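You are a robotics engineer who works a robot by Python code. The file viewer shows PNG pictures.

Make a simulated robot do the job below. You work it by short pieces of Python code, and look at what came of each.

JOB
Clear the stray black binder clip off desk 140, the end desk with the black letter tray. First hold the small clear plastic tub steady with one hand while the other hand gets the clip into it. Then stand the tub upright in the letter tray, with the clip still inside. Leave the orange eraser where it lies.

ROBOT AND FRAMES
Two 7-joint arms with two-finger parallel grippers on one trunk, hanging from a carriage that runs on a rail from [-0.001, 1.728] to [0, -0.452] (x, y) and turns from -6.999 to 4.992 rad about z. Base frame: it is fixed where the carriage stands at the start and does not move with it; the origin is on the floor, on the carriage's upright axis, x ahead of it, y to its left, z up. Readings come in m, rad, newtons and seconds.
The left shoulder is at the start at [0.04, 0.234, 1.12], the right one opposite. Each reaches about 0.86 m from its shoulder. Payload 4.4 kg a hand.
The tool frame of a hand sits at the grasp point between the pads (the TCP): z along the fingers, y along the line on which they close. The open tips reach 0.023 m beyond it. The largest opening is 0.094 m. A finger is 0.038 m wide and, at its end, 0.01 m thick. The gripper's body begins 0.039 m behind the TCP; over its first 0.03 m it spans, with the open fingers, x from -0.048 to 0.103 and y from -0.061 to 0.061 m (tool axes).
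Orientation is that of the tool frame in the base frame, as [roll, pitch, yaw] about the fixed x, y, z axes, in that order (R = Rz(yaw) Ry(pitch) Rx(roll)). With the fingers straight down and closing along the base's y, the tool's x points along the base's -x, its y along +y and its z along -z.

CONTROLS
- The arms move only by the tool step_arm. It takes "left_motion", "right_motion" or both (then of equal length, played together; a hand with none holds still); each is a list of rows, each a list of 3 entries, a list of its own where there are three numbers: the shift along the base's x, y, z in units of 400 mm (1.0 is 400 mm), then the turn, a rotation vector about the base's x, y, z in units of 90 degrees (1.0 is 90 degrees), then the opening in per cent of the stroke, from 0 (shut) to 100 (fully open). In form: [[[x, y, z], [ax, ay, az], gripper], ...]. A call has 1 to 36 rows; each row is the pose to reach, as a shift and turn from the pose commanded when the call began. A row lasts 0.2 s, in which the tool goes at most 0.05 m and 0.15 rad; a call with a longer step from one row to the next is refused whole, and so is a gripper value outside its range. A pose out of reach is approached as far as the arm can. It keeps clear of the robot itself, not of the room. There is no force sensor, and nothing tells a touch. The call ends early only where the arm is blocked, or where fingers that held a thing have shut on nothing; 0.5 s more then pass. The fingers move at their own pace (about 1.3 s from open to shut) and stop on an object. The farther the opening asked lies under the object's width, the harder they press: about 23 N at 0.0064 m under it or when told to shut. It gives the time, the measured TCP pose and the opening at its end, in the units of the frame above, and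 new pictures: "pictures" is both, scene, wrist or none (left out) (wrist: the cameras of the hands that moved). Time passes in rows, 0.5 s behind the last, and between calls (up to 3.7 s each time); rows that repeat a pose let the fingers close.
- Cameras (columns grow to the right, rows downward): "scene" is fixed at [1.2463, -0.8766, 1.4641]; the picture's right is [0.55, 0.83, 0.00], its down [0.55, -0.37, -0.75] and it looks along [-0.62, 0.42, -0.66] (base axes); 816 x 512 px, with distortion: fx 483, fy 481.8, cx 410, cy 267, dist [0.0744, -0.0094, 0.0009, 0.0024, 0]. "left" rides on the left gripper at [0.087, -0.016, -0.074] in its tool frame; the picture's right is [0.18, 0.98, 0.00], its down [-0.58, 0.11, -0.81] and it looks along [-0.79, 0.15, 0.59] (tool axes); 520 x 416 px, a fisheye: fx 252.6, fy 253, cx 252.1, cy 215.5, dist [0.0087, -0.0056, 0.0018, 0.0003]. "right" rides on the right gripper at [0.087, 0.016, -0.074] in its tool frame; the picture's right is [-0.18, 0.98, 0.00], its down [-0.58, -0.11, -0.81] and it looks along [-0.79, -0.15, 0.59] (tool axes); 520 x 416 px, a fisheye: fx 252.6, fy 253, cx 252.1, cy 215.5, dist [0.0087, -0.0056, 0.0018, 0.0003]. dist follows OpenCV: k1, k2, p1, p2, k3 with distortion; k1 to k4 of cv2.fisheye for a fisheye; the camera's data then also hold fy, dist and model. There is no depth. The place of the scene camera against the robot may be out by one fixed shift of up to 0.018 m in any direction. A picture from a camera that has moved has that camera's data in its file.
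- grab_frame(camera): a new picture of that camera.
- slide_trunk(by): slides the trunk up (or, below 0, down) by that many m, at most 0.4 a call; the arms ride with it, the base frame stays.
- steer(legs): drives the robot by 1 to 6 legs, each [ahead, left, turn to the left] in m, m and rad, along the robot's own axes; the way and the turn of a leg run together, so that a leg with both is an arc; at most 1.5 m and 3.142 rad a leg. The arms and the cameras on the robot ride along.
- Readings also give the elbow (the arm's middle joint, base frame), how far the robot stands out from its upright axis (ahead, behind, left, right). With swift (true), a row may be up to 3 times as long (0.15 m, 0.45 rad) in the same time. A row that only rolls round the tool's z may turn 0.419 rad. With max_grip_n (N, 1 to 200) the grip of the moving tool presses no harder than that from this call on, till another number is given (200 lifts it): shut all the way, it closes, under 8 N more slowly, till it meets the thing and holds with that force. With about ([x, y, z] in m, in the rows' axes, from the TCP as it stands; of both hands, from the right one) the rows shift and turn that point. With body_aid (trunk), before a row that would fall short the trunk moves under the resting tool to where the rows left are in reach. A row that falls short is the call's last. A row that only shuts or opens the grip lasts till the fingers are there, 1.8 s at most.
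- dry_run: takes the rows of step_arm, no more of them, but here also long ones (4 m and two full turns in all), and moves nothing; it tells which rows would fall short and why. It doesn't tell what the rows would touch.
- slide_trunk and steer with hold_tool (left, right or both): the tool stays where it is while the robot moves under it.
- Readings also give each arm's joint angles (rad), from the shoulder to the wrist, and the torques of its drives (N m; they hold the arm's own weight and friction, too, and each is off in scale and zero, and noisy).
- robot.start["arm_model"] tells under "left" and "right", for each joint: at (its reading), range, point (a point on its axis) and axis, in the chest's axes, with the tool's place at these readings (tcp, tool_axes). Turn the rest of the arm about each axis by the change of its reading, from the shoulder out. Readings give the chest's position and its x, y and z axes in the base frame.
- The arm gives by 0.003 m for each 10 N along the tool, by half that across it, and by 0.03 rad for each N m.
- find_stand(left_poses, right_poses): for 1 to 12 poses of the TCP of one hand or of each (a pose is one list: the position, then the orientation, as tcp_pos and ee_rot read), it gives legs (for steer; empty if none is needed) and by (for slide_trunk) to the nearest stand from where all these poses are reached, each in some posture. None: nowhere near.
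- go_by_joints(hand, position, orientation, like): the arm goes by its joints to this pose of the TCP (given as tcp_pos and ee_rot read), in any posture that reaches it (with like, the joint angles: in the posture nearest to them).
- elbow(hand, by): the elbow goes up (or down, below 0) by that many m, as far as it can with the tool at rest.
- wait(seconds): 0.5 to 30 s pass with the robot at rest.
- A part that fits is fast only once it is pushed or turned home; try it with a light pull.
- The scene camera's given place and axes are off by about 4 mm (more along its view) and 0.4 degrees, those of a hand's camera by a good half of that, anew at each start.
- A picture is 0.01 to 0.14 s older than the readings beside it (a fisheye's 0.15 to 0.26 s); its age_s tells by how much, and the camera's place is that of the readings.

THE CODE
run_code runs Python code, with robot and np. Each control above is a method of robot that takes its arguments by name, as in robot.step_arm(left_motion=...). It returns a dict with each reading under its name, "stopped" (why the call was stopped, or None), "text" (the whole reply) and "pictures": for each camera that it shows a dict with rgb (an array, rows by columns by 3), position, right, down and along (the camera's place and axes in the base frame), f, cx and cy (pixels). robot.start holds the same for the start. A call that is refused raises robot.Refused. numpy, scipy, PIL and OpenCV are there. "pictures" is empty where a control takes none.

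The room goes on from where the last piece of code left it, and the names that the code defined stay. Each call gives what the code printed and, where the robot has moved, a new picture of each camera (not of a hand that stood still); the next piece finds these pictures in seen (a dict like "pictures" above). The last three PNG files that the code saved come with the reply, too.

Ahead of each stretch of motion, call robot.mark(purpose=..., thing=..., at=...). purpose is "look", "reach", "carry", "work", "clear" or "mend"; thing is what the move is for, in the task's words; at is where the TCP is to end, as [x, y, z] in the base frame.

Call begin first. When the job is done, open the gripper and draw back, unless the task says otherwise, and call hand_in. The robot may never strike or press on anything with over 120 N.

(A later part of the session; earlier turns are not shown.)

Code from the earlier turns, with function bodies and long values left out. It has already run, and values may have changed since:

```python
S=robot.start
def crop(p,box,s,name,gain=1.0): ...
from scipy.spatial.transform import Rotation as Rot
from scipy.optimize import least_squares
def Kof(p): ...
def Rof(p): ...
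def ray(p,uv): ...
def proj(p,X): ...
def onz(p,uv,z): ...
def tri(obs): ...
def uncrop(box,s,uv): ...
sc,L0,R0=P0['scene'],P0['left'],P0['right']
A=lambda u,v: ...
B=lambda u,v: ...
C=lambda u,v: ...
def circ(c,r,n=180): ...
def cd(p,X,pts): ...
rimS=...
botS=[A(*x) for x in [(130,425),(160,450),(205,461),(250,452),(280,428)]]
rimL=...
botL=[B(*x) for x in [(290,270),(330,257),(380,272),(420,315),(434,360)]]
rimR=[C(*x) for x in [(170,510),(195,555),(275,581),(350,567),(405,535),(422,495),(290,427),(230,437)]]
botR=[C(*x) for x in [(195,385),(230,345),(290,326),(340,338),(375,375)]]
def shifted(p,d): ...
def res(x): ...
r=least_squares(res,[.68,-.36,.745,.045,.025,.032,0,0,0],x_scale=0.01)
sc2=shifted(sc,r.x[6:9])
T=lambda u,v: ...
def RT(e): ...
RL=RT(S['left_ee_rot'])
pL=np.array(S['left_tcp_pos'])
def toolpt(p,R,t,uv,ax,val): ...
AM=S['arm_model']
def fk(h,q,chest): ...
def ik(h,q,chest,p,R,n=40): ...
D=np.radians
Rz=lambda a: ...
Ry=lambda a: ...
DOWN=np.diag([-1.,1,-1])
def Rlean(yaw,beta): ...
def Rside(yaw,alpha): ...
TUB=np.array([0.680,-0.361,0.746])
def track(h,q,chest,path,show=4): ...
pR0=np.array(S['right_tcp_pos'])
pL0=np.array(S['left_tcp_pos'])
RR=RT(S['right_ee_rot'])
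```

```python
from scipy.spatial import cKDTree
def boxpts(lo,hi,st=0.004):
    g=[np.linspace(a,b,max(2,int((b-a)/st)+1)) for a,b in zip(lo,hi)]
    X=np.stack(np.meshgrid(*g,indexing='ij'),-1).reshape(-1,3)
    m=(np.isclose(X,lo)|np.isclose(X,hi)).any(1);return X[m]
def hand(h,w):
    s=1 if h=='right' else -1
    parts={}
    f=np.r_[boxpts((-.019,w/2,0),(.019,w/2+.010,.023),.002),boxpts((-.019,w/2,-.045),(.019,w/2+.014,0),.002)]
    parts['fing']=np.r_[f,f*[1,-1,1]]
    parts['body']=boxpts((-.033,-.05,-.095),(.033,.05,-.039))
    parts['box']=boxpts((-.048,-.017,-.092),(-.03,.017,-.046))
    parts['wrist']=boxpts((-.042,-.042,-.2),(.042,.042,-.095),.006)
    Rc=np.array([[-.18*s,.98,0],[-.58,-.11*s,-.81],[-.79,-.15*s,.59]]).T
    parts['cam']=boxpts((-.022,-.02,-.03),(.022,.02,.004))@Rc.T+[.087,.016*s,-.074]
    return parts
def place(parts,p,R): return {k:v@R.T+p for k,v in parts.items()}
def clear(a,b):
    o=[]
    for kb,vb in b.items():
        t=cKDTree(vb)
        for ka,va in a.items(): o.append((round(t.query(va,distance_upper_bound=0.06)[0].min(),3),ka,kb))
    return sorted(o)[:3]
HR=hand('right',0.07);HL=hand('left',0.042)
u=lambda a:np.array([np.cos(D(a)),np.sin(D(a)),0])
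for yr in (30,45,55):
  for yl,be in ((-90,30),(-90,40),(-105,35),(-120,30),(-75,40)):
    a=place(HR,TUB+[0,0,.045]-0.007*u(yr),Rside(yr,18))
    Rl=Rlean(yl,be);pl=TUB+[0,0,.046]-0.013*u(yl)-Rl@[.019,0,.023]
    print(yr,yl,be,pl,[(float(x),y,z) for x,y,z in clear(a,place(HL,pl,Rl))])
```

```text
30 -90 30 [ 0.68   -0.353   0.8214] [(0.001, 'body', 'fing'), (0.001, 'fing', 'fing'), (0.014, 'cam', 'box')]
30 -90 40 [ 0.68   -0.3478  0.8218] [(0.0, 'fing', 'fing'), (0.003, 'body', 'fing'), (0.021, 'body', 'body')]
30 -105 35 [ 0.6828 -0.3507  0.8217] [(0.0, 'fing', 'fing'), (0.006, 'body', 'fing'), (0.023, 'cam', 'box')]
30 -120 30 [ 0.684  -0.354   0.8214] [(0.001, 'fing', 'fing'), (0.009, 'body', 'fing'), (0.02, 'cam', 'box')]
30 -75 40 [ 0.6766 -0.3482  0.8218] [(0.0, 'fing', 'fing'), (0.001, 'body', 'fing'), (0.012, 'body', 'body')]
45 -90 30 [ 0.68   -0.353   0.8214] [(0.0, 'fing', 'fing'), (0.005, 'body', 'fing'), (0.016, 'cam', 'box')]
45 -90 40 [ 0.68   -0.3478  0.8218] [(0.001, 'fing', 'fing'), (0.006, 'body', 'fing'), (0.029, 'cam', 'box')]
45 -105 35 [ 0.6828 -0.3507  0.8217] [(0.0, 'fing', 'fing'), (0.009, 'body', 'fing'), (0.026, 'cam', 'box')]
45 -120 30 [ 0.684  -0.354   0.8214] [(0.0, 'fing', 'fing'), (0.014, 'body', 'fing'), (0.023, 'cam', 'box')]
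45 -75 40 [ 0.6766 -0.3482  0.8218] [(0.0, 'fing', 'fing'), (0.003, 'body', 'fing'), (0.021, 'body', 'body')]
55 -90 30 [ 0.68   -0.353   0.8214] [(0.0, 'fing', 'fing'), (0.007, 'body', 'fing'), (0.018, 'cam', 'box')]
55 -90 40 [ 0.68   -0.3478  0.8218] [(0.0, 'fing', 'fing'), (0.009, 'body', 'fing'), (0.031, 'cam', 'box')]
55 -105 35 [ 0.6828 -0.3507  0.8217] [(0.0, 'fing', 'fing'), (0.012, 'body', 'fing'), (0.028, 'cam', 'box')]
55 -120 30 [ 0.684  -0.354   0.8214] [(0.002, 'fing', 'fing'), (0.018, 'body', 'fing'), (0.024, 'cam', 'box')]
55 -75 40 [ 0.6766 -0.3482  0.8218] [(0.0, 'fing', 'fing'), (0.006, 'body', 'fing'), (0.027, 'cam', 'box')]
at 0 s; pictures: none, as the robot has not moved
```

```python
def clipmodel(back=0.019,zb=0.026):
    body=boxpts((0,-.016,0),(.02,.016,.015),.002); body=body[body[:,2]<=.015-body[:,0]*.4]
    hd=boxpts((.02,-.008,0.002),(.056,.008,.010),.002)
    X=np.r_[body,hd]; return np.c_[back-X[:,0],X[:,1],zb-X[:,2]]
HL=hand('left',0.039);HL['clip']=clipmodel()
for yr,al,hh,off in ((45,22,.038,.013),(45,24,.036,.014),(50,22,.038,.013)):
  for yl,be,hl in ((-90,35,.05),(-90,40,.05),(-100,35,.05),(-100,38,.05)):
    a=place(HR,TUB+[0,0,hh]-off*u(yr),Rside(yr,al));a['rim']=circ(TUB+[0,0,.043],.035)
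    Rl=Rlean(yl,be);pl=TUB+[0,0,hl]-0.015*u(yl)-Rl@[.019,0,.023]
    print(yr,al,yl,be,pl,[(float(x),y,z) for x,y,z in clear(a,place(HL,pl,Rl))])
  print({k:round(float(v[:,2].min()-.746),3) for k,v in a.items()})
E=lambda R:list(Rot.from_matrix(R).as_euler('xyz'))
print(robot.find_stand(left_poses=[[0.643,-0.213,0.772]+E(Rlean(20,0)),[0.68,-0.347,0.826]+E(Rlean(-95,37))],right_poses=[[0.671,-0.37,0.784]+E(Rside(45,22)),[0.65,-0.712,0.79]+E(Rside(0,22))]))
```

```text
45 22 -90 35 [ 0.68   -0.3484  0.8257] [(0.001, 'fing', 'fing'), (0.007, 'rim', 'fing'), (0.009, 'body', 'clip')]
45 22 -90 40 [ 0.68   -0.3458  0.8258] [(0.001, 'fing', 'fing'), (0.007, 'rim', 'fing'), (0.009, 'body', 'fing')]
45 22 -100 35 [ 0.6822 -0.3486  0.8257] [(0.001, 'fing', 'fing'), (0.007, 'body', 'clip'), (0.007, 'rim', 'fing')]
45 22 -100 38 [ 0.6825 -0.347   0.8258] [(0.001, 'fing', 'fing'), (0.007, 'rim', 'fing'), (0.008, 'body', 'clip')]
{'fing': 0.012, 'body': 0.022, 'box': 0.011, 'wrist': 0.035, 'cam': 0.134, 'rim': 0.043}
45 24 -90 35 [ 0.68   -0.3484  0.8257] [(0.001, 'fing', 'fing'), (0.007, 'rim', 'fing'), (0.008, 'body', 'clip')]
45 24 -90 40 [ 0.68   -0.3458  0.8258] [(0.001, 'fing', 'fing'), (0.007, 'rim', 'fing'), (0.008, 'body', 'fing')]
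45 24 -100 35 [ 0.6822 -0.3486  0.8257] [(0.002, 'fing', 'fing'), (0.006, 'body', 'clip'), (0.007, 'rim', 'fing')]
45 24 -100 38 [ 0.6825 -0.347   0.8258] [(0.002, 'fing', 'fing'), (0.007, 'body', 'clip'), (0.007, 'rim', 'fing')]
{'fing': 0.009, 'body': 0.022, 'box': 0.011, 'wrist': 0.036, 'cam': 0.134, 'rim': 0.043}
50 22 -90 35 [ 0.68   -0.3484  0.8257] [(0.001, 'fing', 'fing'), (0.007, 'rim', 'fing'), (0.008, 'body', 'clip')]
50 22 -90 40 [ 0.68   -0.3458  0.8258] [(0.0, 'fing', 'fing'), (0.007, 'rim', 'fing'), (0.01, 'body', 'clip')]
50 22 -100 35 [ 0.6822 -0.3486  0.8257] [(0.001, 'fing', 'fing'), (0.006, 'body', 'clip'), (0.007, 'rim', 'fing')]
50 22 -100 38 [ 0.6825 -0.347   0.8258] [(0.001, 'fing', 'fing'), (0.007, 'body', 'clip'), (0.007, 'rim', 'fing')]
{'fing': 0.012, 'body': 0.022, 'box': 0.011, 'wrist': 0.035, 'cam': 0.134, 'rim': 0.043}
{'stopped': None, 'text': 'legs: [[0.0002, -0.2993, 0.0], [0.0, 0.0, -0.262]]\nby: -0.2', 'legs': [[0.0002, -0.2993, 0.0], [0.0, 0.0, -0.262]], 'by': -0.2, 'pictures': {}}
at 0 s; pictures: scene
```

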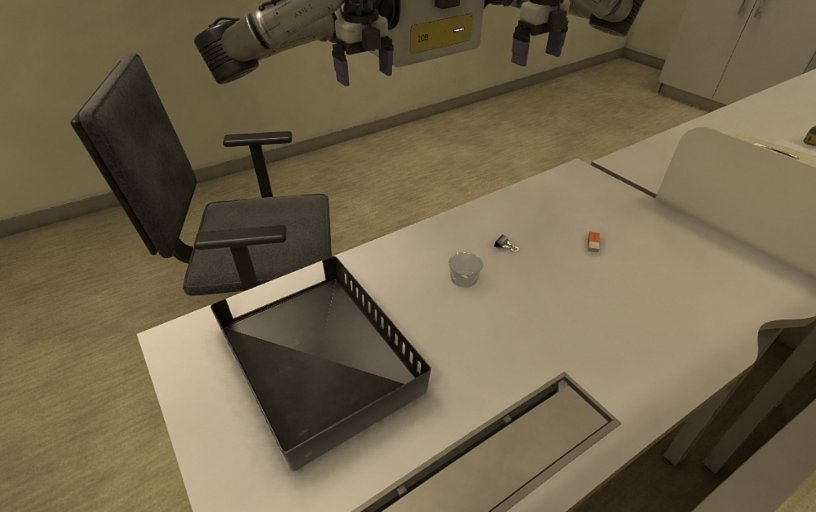

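```python
robot.mark(purpose="reach",thing="small clear plastic tub",at=[0.311,-0.79,1.078])
r=robot.steer(legs=[[0,-0.42,0]])
print(r['text'])
```

```text
t: 3.0
left_tcp_pos: [0.4487, -0.4171, 1.0834]
left_ee_rot: [3.141, 0.0, -3.138]
left_gripper_width: 0.094
left_joint angles: [1.499, 0.223, -1.121, 1.785, 1.595, -2.011, 1.55]
left_joint torques: [21.12, -0.32, 10.7, -0.46, -0.26, 0.28, 0.41]
left_elbow: [0.4089, -0.1241, 1.1078]
right_tcp_pos: [0.3153, -0.7855, 1.0769]
right_ee_rot: [3.141, 0.002, -3.136]
right_gripper_width: 0.094
right_joint angles: [0.972, 1.374, -0.464, 2.358, 1.873, -2.011, 0.988]
right_joint torques: [9.34, 8.75, 6.54, -1.81, 0.04, -0.01, -0.05]
right_elbow: [0.1319, -1.0126, 1.093]
trunk travel left (down, up): [-0.257, 0.513]
robot x, y, heading: [-0.002, -0.4138, 0.004]
stands out: [0.498, 0.094, 0.357, 0.677]
chest position: [0.0008, -0.4149, 1.1198]
chest axes: [[1.0, 0.0034, 0.0], [-0.0034, 1.0, -0.0003], [0.0, 0.0003, 1.0]]
at 3 s; pictures: scene, right, left
```

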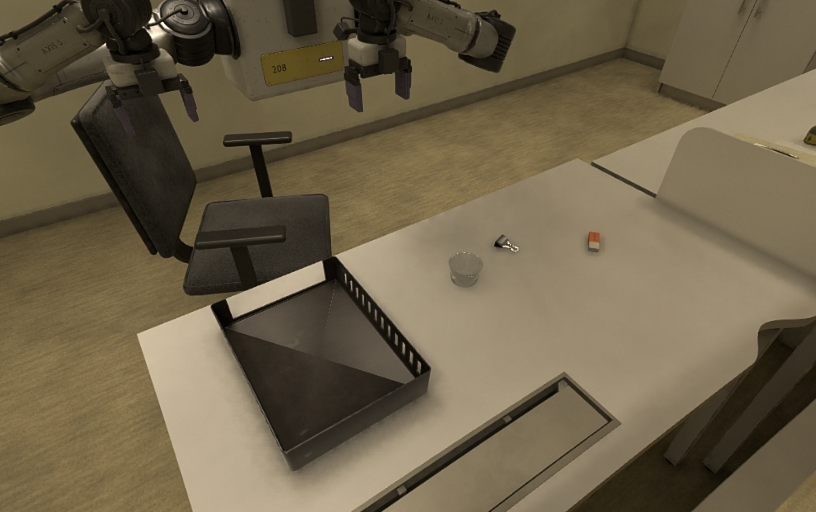

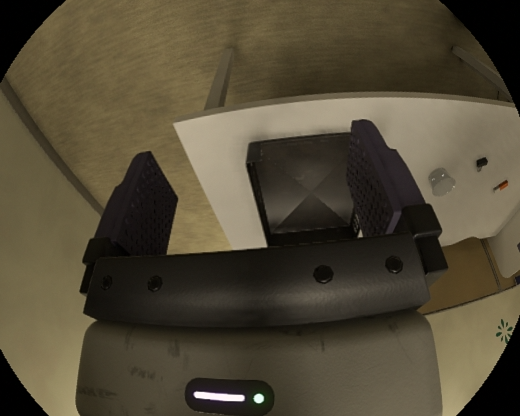

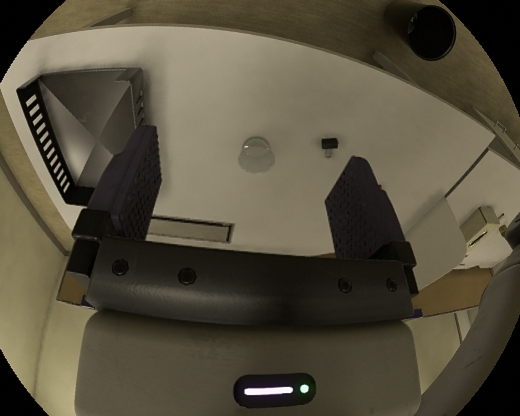

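```python
st=r
P1=dict(seen);L1,R1=P1['left'],P1['right']
crop(L1,(230,125,350,185),10,'a.png',1.7)
crop(R1,(420,148,500,205),12,'b.png',1.9)
crop(L1,(10,55,160,215),6,'c.png',1.9)
print((proj(L1,TUB+[0,0,.043])-(230,125)+.5)*10,(proj(R1,TUB+[0,0,.043])-(420,148)+.5)*12)
```

```text
[285.6271 367.758 ] [277.5361 468.779 ]
at 3 s; pictures: a.png, b.png, c.png
```

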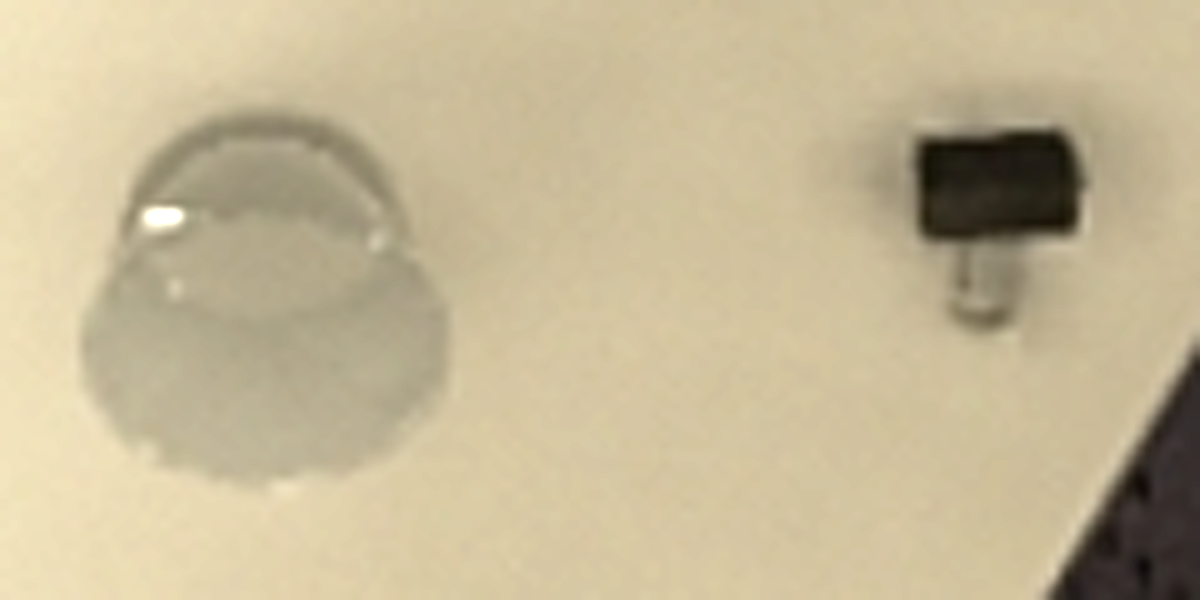

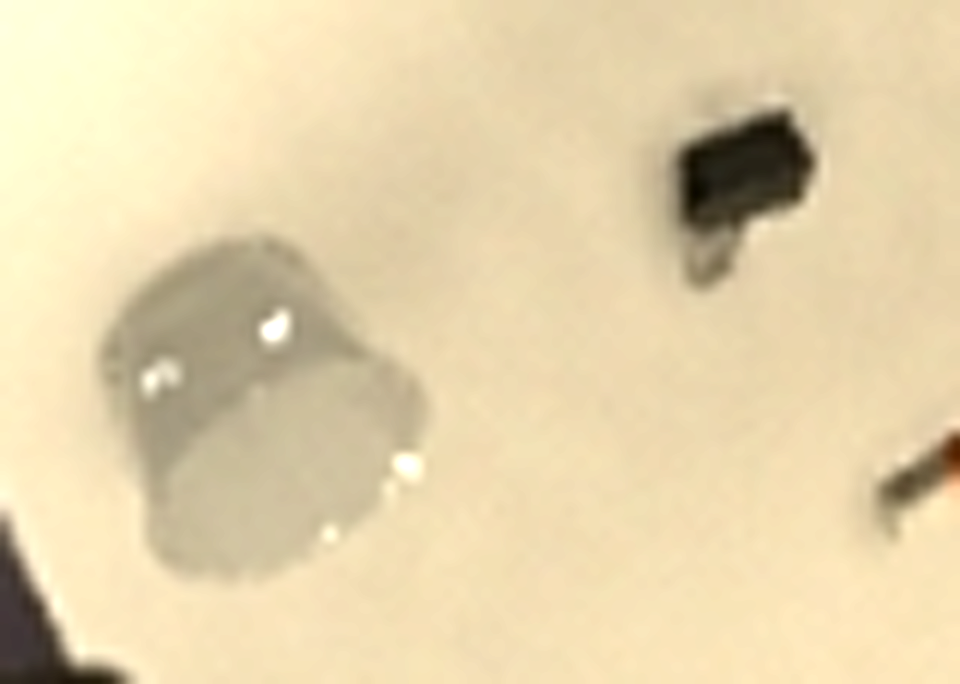

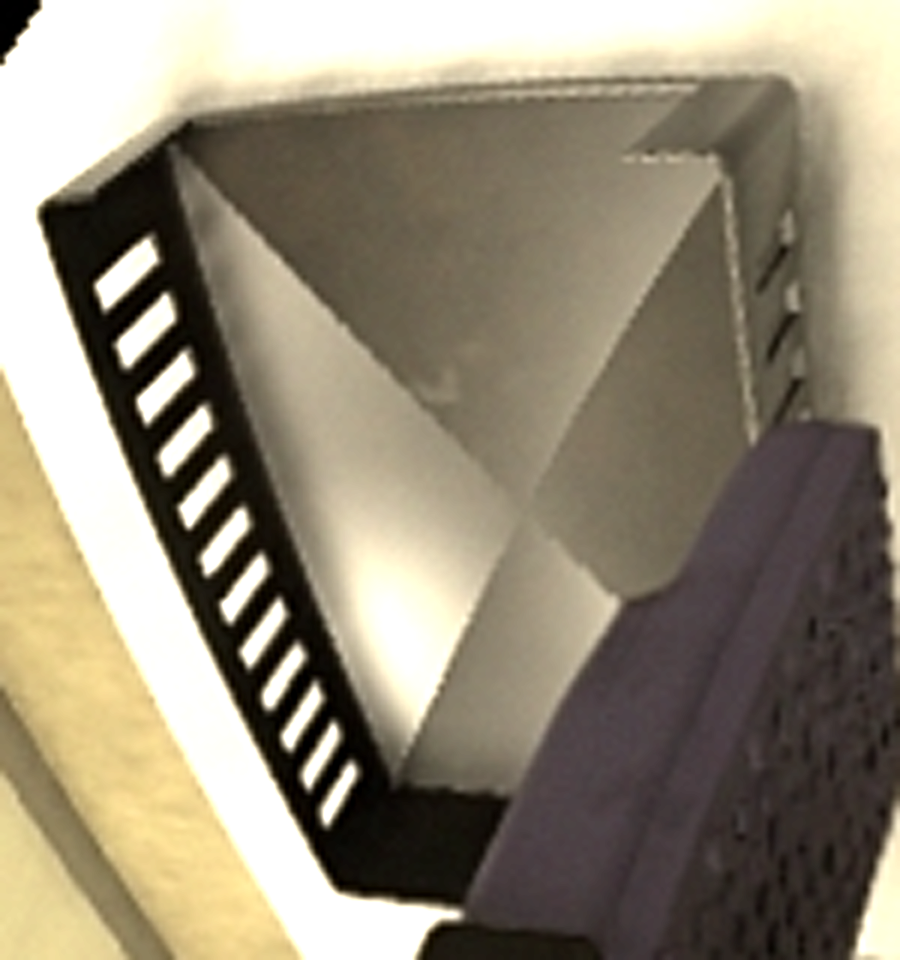

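```python
F=lambda a,b:uncrop((230,125),10,(a,b));G=lambda a,b:uncrop((420,148),12,(a,b))
print('rim L',tri([(L0,B(282,432)),(L1,F(266,349))]))
print('rim R',tri([(R0,C(295,503)),(R1,G(287,468))]))
print('clip corners',tri([(L0,B(715,193)),(L1,F(917,138))]),tri([(L0,B(822,160)),(L1,F(1068,128))]),tri([(L0,B(725,273)),(L1,F(923,240))]),tri([(L0,B(846,235)),(L1,F(1076,233))]),sep='\n')
print('tip',onz(L1,F(980,330),0.75))
print('tray ctr',tri([(L1,uncrop((10,55),6,(527,515))),(R1,(309,192.5)),(sc2,T(515,485))]))
def cur(st,h): return np.array(st[h+'_tcp_pos']),RT(st[h+'_ee_rot'])
CMD={h:cur(st,h) for h in('left','right')}
def rows(h,poses):
    p0,Rc=CMD[h];out=[];prev=np.zeros(3)
    for p,R,g in poses:
        v=Rot.from_matrix(R@Rc.T).as_rotvec();n=np.linalg.norm(v)
        if n>1:
            v2=v*(n-2*np.pi)/n
            if np.linalg.norm(v2-prev)<np.linalg.norm(v-prev):v=v2
        prev=v
        out.append([[float(x) for x in (p-p0)/0.4],[float(x) for x in v/(np.pi/2)],float(g)])
    return out
def steps(h,poses):
    ps=[CMD[h]]+[(p,R) for p,R,g in poses]
    return max(np.linalg.norm(a[0]-b[0]) for a,b in zip(ps,ps[1:])),max(Rot.from_matrix(a[1]@b[1].T).magnitude() for a,b in zip(ps,ps[1:]))
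def ease(n,a=0.18):
    t=np.linspace(0,1,1001);v=np.minimum(1,np.minimum(t,1-t)/a+0.15);c=np.cumsum(v);c=(c-c[0])/(c[-1]-c[0])
    return np.interp(np.arange(1,n+1)/n,t,c)
def bez(P,s):
    P=[np.array(x,float) for x in P]
    while len(P)>1:P=[a+(b-a)*s for a,b in zip(P,P[1:])]
    return P[0]
def sm(s,a,b):
    t=np.clip((s-a)/(b-a),0,1);return t*t*(3-2*t)
YR,AL=50,23
preR=TUB+[0,0,0.085]-0.085*u(YR)
preL=np.array([0.640,-0.215,0.855])
N=32
pr,pl=[],[]
for s in ease(N):
    pitch=(90-AL)*(1-(1-s)**2); roll=-180*(s**1.25); yaw=YR*s
    pr.append((bez([CMD['right'][0],(0.50,-0.70,1.02),preR-0.06*u(YR)+[0,0,0.07],preR],s),Rlean(yaw,pitch)@Rz(roll),100))
for s in list(ease(20))+[1]*(N-20):
    pl.append((bez([CMD['left'][0],(0.58,-0.26,1.02),preL],s),Rlean(20*s,0),100-35*s))
print(steps('right',pr),steps('left',pl))
ch=np.array(st['chest position'])
track('right',st['right_joint angles'],ch,[(p,R) for p,R,g in pr])
print(robot.dry_run(left_motion=rows('left',pl),right_motion=rows('right',pr))['text'])
```

```text
rim L (array([ 0.6816, -0.3645,  0.7836]), [array([ 0. , -0.3]), array([-0.1,  0.4])])
rim R (array([ 0.676 , -0.3619,  0.7924]), [array([0., 0.]), array([-0., -0.])])
clip corners
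(array([ 0.6326, -0.2371,  0.7406]), [array([ 0. , -0.4]), array([-0.1,  0.4])])
(array([ 0.6221, -0.2062,  0.7401]), [array([ 0. , -0.5]), array([-0.1,  0.4])])
(array([ 0.6491, -0.2318,  0.7527]), [array([ 0. , -0.3]), array([-0.1,  0.3])])
(array([ 0.6399, -0.1985,  0.7491]), [array([-0. ,  0.3]), array([ 0.1, -0.3])])
tip [ 0.6704 -0.2087  0.75  ]
tray ctr (array([ 0.7006, -0.7143,  0.7493]), [array([-0.2,  0.3]), array([ 0.3, -0.3]), array([-0.2,  0.2])])
(np.float64(0.022731596308540766), 0.15235979928056564) (np.float64(0.023318363053739993), 0.020062408782048784)
  0 [ 0.97  1.35 -0.47  2.36  1.84 -2.01  0.98] 0.0 elb [ 0.136 -1.012  1.089]
  4 [ 0.95  1.22 -0.5   2.37  1.57 -1.91  0.72] 0.0 elb [ 0.172 -0.996  1.059]
  8 [ 0.9   1.06 -0.6   2.36  1.2  -1.71  0.25] 0.0 elb [ 0.211 -0.968  1.017]
  12 [ 0.87  0.93 -0.76  2.29  0.88 -1.45 -0.24] 0.0 elb [ 0.239 -0.937  0.982]
  16 [ 0.87  0.82 -0.94  2.16  0.65 -1.15 -0.74] 0.0 elb [ 0.263 -0.905  0.958]
  20 [ 0.93  0.72 -1.14  1.98  0.51 -0.85 -1.21] 0.0 elb [ 0.291 -0.874  0.951]
  24 [ 1.04  0.62 -1.37  1.78  0.41 -0.56 -1.65] 0.0 elb [ 0.322 -0.842  0.963]
  28 [ 1.17  0.53 -1.6   1.59  0.3  -0.32 -1.98] 0.0 elb [ 0.352 -0.812  0.986]
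  31 [ 1.2   0.5  -1.67  1.53  0.25 -0.24 -2.07] 0.0 elb [ 0.36  -0.802  0.994]
every row is in reach
at 3 s; pictures: scene
```

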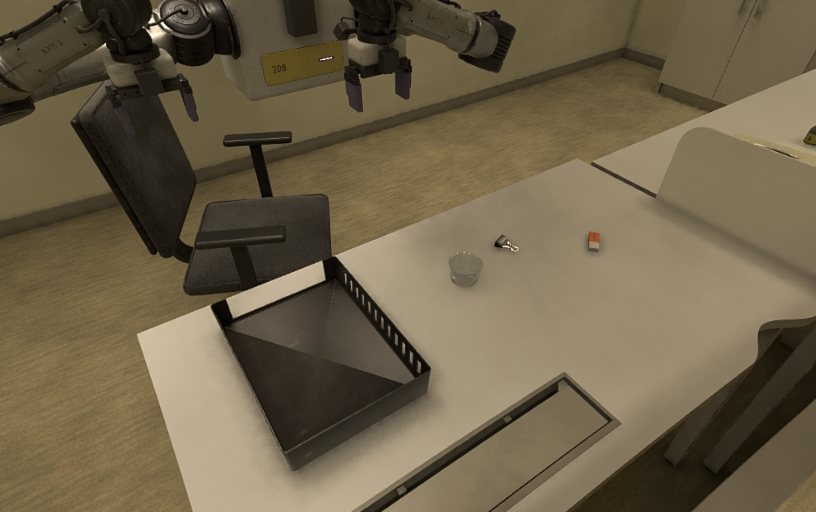

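```python
N=33
pr,pl=[],[]
for s in ease(N):
    pitch=(90-AL)*(1-(1-s)**2); roll=-180*(s**1.25); yaw=YR*s
    pr.append((bez([CMD['right'][0],(0.50,-0.70,1.02),preR-0.06*u(YR)+[0,0,0.07],preR],s),Rlean(yaw,pitch)@Rz(roll),100))
for s in list(ease(24))+[1]*(N-24):
    pl.append((bez([CMD['left'][0],(0.58,-0.26,1.02),preL],s),Rlean(19*s,0),100-38*s))
HRo=hand('right',0.094);HLo=hand('left',0.08)
def traydist(X):
    lo=np.array([0.525,-0.842,0.7]);hi=np.array([0.875,-0.585,0.812])
    return np.linalg.norm(np.maximum(0,np.maximum(lo-X,X-hi)),axis=1).min()
td=min(traydist(np.concatenate(list(place(HRo,p,R).values()))) for p,R,g in pr)
hd=min(clear(place(HRo,a[0],a[1]),place(HLo,b[0],b[1]))[0][0] for a,b in list(zip(pr,pl))[::4])
print(td,hd,steps('right',pr))
def move(left=None,right=None,**k):
    global st
    a={}
    if left is not None:a['left_motion']=rows('left',left)
    if right is not None:a['right_motion']=rows('right',right)
    st=robot.step_arm(**a,**k);print(st['text'])
    for h,ps in(('left',left),('right',right)):
        if ps is not None:
            p,R=cur(st,h)
            print(h,'err',p-ps[-1][0],Rot.from_matrix(R@ps[-1][1].T).as_rotvec())
            CMD[h]=(np.array(ps[-1][0]),ps[-1][1]) if not st['stopped'] else (p,R)
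    return st
if td>0.04 and hd>0.05:
    robot.mark(purpose="reach",thing="small clear plastic tub",at=[float(x) for x in preR])
    move(pl,pr)
```

```text
0.040707326895712805 inf (np.float64(0.022043516837329635), 0.14783615503224476)
t: 9.9
left_tcp_pos: [0.6399, -0.2134, 0.8556]
left_ee_rot: [-3.14, -0.001, -2.809]
left_gripper_width: 0.058
left_joint angles: [1.396, 0.506, -1.56, 1.222, 1.454, -1.447, 1.051]
left_joint torques: [25.87, 1.5, 10.72, -0.02, -0.21, 0.19, 0.38]
left_elbow: [0.3763, -0.0264, 1.06]
right_tcp_pos: [0.6252, -0.4265, 0.8314]
right_ee_rot: [-3.133, -1.17, 0.871]
right_gripper_width: 0.094
right_joint angles: [1.236, 0.506, -1.717, 1.536, 0.141, -0.225, -1.927]
right_joint torques: [22.3, 0.99, 9.84, 1.9, -0.29, 0.38, 0.0]
right_elbow: [0.3631, -0.8041, 0.9996]
left joints allow a turn about the tool's z of: [4.014, -1.92]
right joints allow a turn about the tool's z of: [5.585, -2.618]
trunk travel left (down, up): [-0.257, 0.513]
robot x, y, heading: [-0.002, -0.4141, 0.004]
stands out: [0.695, 0.094, 0.46, 0.463]
chest position: [0.0016, -0.4138, 1.121]
chest axes: [[1.0, 0.0035, 0.0], [-0.0035, 1.0, 0.0], [0.0, 0.0, 1.0]]
left err [-0.0001  0.0016  0.0006] [-0.0018  0.0004  0.001 ]
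right err [-0.0002 -0.0004  0.0004] [0.0026 0.0022 0.0062]
at 10 s; pictures: scene, right, left
```

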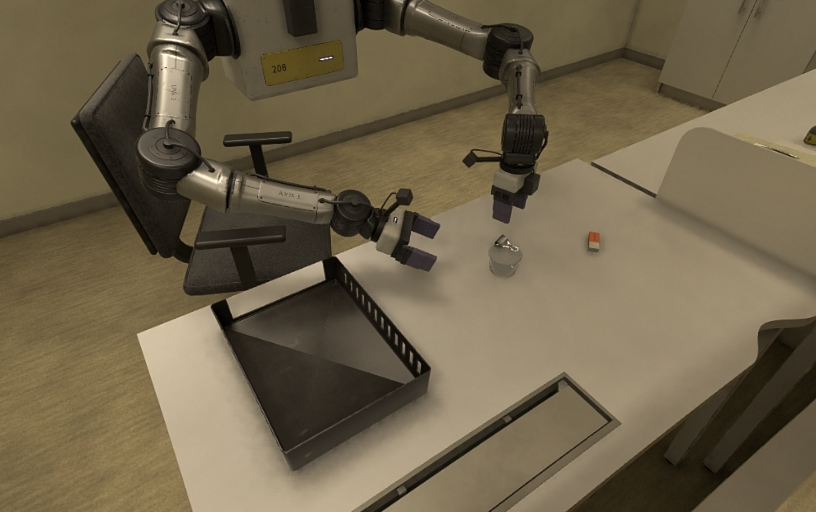

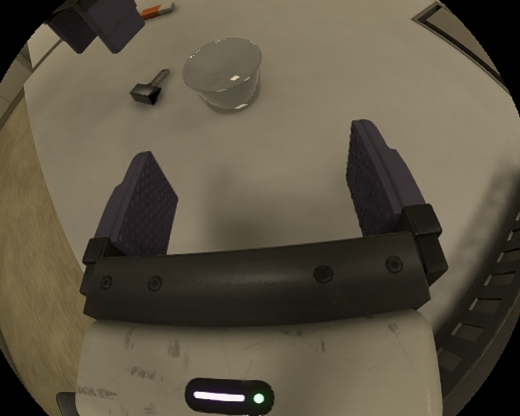

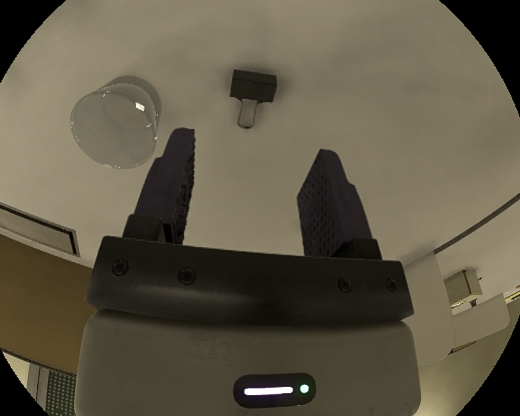

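```python
P2=dict(seen)
g=robot.grab_frame(camera='scene');print(g.keys(),g.get('text'))
def grab(c):
    g=robot.grab_frame(camera=c);return g['pictures'][c]
S2=g['pictures']['scene'];L2=grab('left');R2=grab('right')
two=np.hstack([P2['scene']['rgb'][225:290,475:540],S2['rgb'][225:290,475:540]])
crop(two,(0,0,130,65),10,'a.png',1.5)
crop(L2,(60,55,290,180),6,'b.png',1.9)
crop(R2,(120,25,280,125),8,'c.png',1.9)
```

```text
dict_keys(['stopped', 'text', 'taken', 'pictures']) taken
at 10 s; pictures: a.png, b.png, c.png
```

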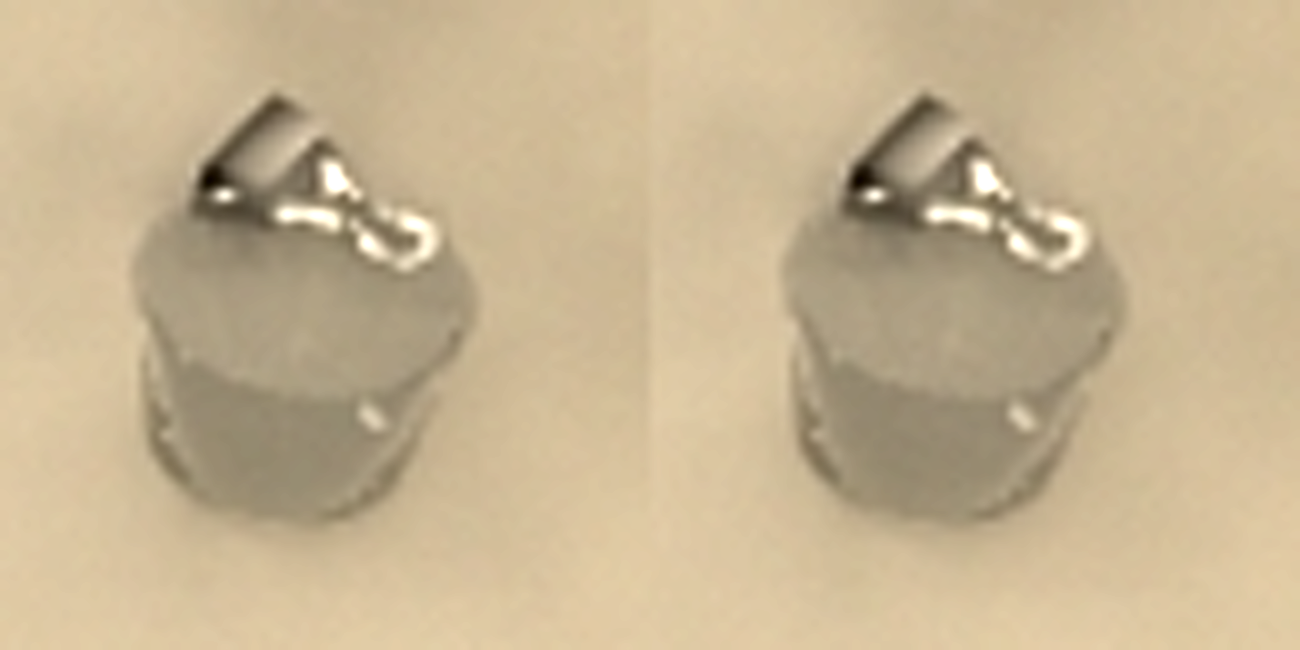

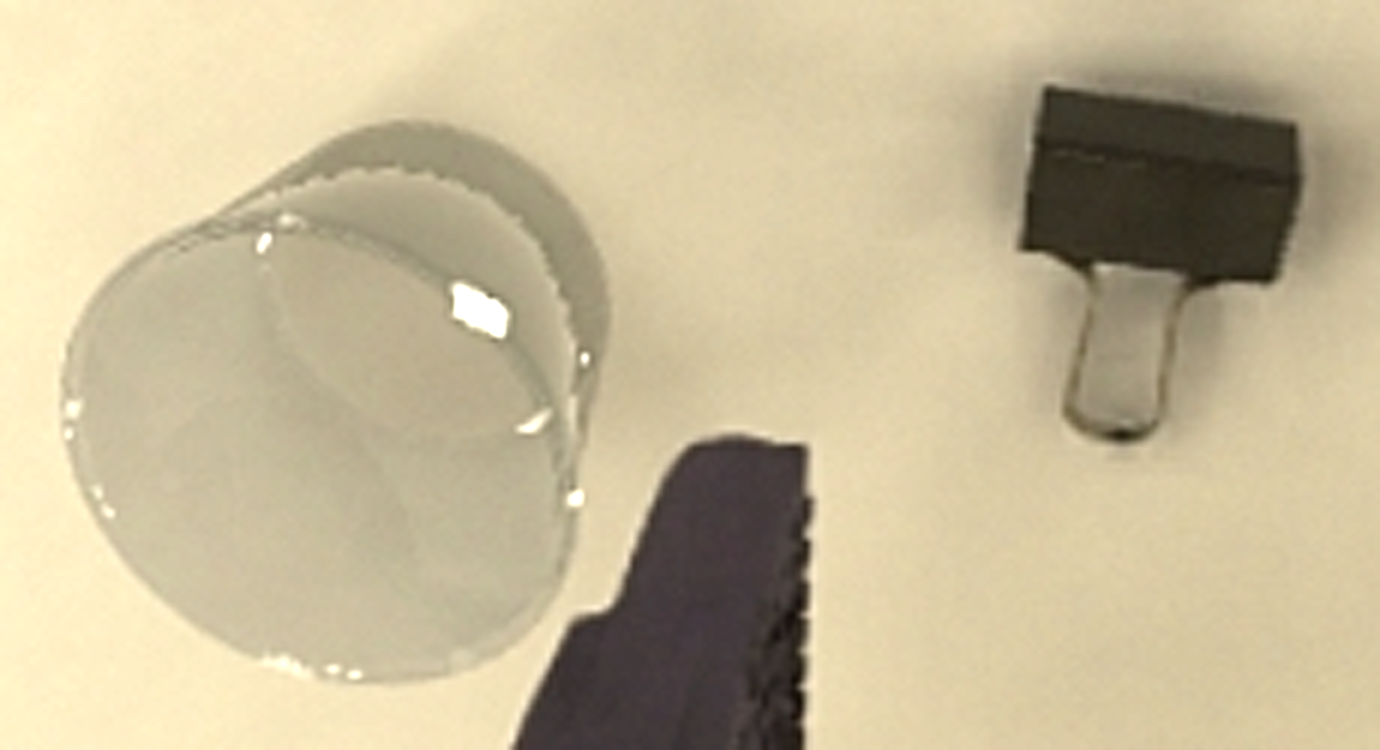

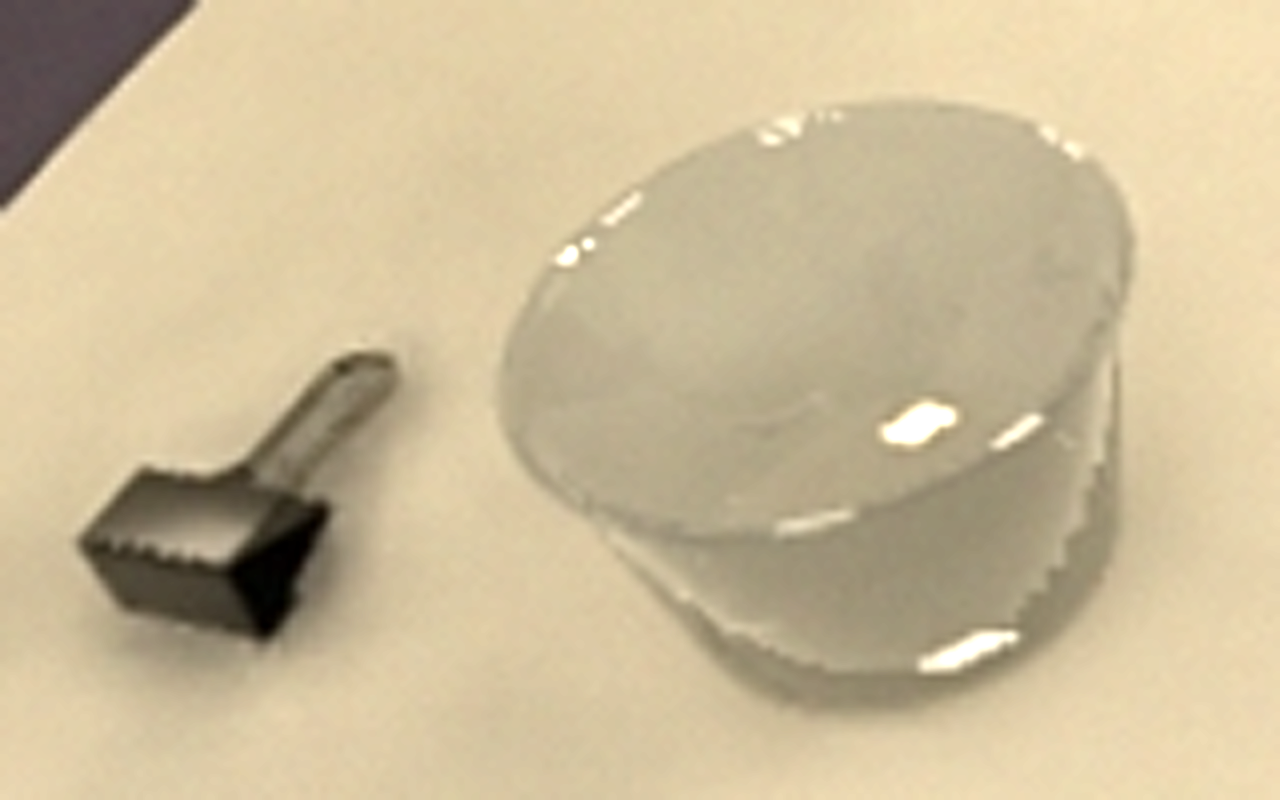

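```python
H=lambda a,b:uncrop((60,55),6,(a,b));J=lambda a,b:uncrop((120,25),8,(a,b))
rimL2=[H(*x) for x in [(60,400),(80,315),(140,252),(220,220),(330,222),(430,268),(545,390),(580,520),(555,610),(480,668),(385,686),(270,668),(170,605),(90,505)]]
botL2=[H(*x) for x in [(340,137),(410,119),(490,138),(560,192),(603,265),(610,315)]]
rimR2=[J(*x) for x in [(500,385),(530,295),(620,198),(740,128),(900,99),(1030,118),(1110,180),(1135,250),(1110,335),(950,485),(720,543),(600,515),(525,460)]]
botR2=[J(*x) for x in [(760,690),(850,714),(950,700),(1040,652),(1100,580)]]
def res2(x):
    cx,cy,z0,h,r0,r1=x;o=[]
    for p,a,b in [(L2,rimL2,botL2),(R2,rimR2,botR2)]:
        o+=cd(p,circ((cx,cy,z0+h),r1),np.array(a))+cd(p,circ((cx,cy,z0),r0),np.array(b))
    return o
r=least_squares(res2,[.70,-.29,.745,.043,.028,.036],x_scale=0.01);print(r.x,np.abs(r.fun).max())
for nm,a,b in [('back bot -y',(1045,86),(267,643)),('back bot +y',(1298,123),(125,610)),('back top -y',(1033,143),(230,567)),('back top +y',(1301,180),(78,541)),('front top -y',(1019,248),(330,505)),('front top +y',(1276,283),(142,469)),('tip',(1112,440),(378,353))]:
    print(nm,tri([(L2,H(*a)),(R2,J(*b))]))
print(tri([(L0,B(715,193)),(L1,F(917,138)),(L2,H(1045,86))]),tri([(L0,B(822,160)),(L1,F(1068,128)),(L2,H(1298,123))]))
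crop(S2,(330,120,560,290),5,'a.png',1.7)
```

```text
[ 0.6949 -0.3     0.7518  0.0384  0.0308  0.0365] 4.260946702804334
back bot -y (array([ 0.6303, -0.2343,  0.748 ]), [array([-0.7,  2.7]), array([-0.7,  1.7])])
back bot +y (array([ 0.6193, -0.2049,  0.7485]), [array([-0.9,  3. ]), array([-0.8,  1.8])])
back top -y (array([ 0.6328, -0.2337,  0.7624]), [array([-0.9,  3.6]), array([-0.9,  2.2])])
back top +y (array([ 0.6209, -0.2049,  0.7641]), [array([-1. ,  3.5]), array([-0.9,  2.1])])
front top -y (array([ 0.6502, -0.2274,  0.7534]), [array([-0.7,  2.9]), array([-0.7,  1.9])])
front top +y (array([ 0.6352, -0.199 ,  0.7616]), [array([-0.9,  3.3]), array([-0.7,  2. ])])
tip (array([ 0.6739, -0.2011,  0.7494]), [array([-0.7,  3.1]), array([-0.6,  2.1])])
(array([ 0.6314, -0.236 ,  0.7416]), [array([ 0.3, -0.7]), array([0.7, 0.4]), array([-2.8,  0.1])]) (array([ 0.6203, -0.2054,  0.7418]), [array([ 0.1, -0.8]), array([0.8, 0.3]), array([-2.7,  0.4])])
at 10 s; pictures: a.png
```

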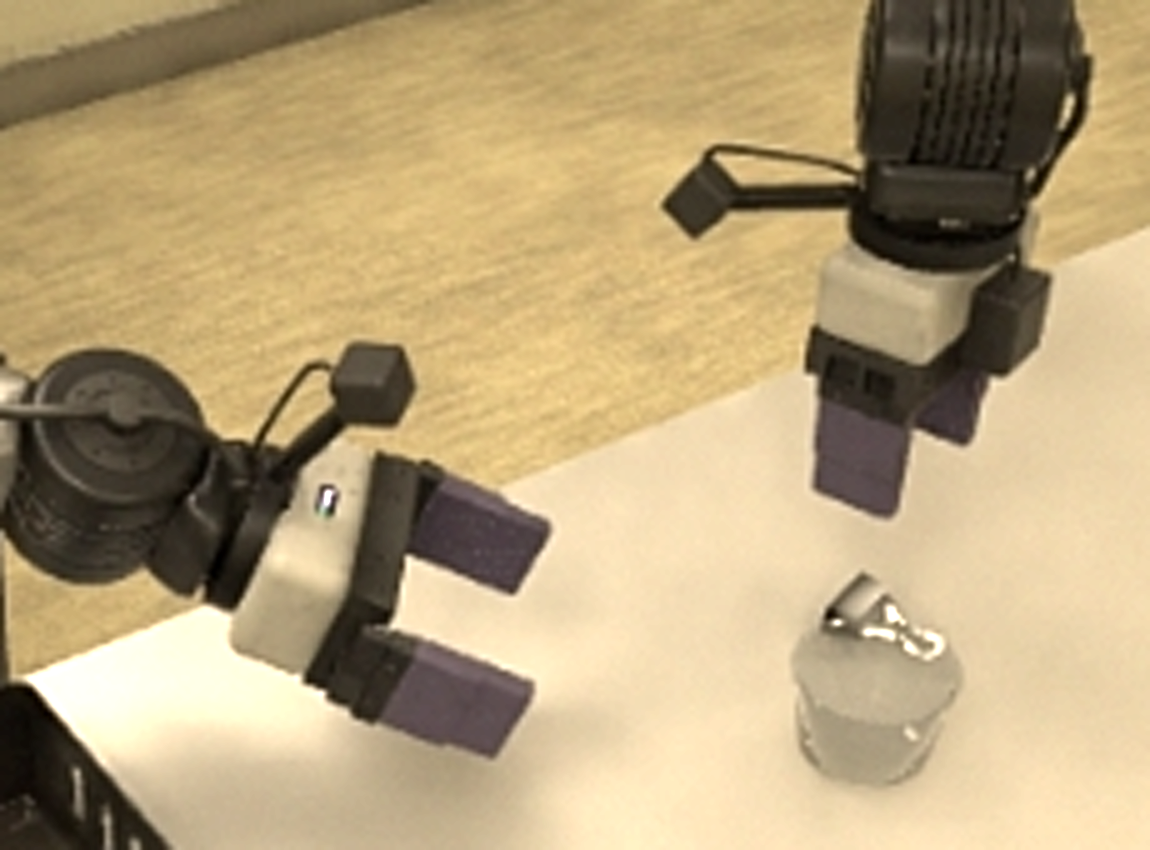

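```python
def blob(p,uv,r=9):
    im=p['rgb'].astype(float).mean(2);x,y=int(uv[0]),int(uv[1]);return im[y-r:y+r+1,x-r:x+r+1]
crop(L0,(90,115,420,300),4,'a.png',2.2)
crop(R0,(90,110,420,300),4,'b.png',2.8)
crop(L2,(160,115,360,215),6,'c.png',2.2)
```

```text
at 10 s; pictures: a.png, b.png, c.png
```

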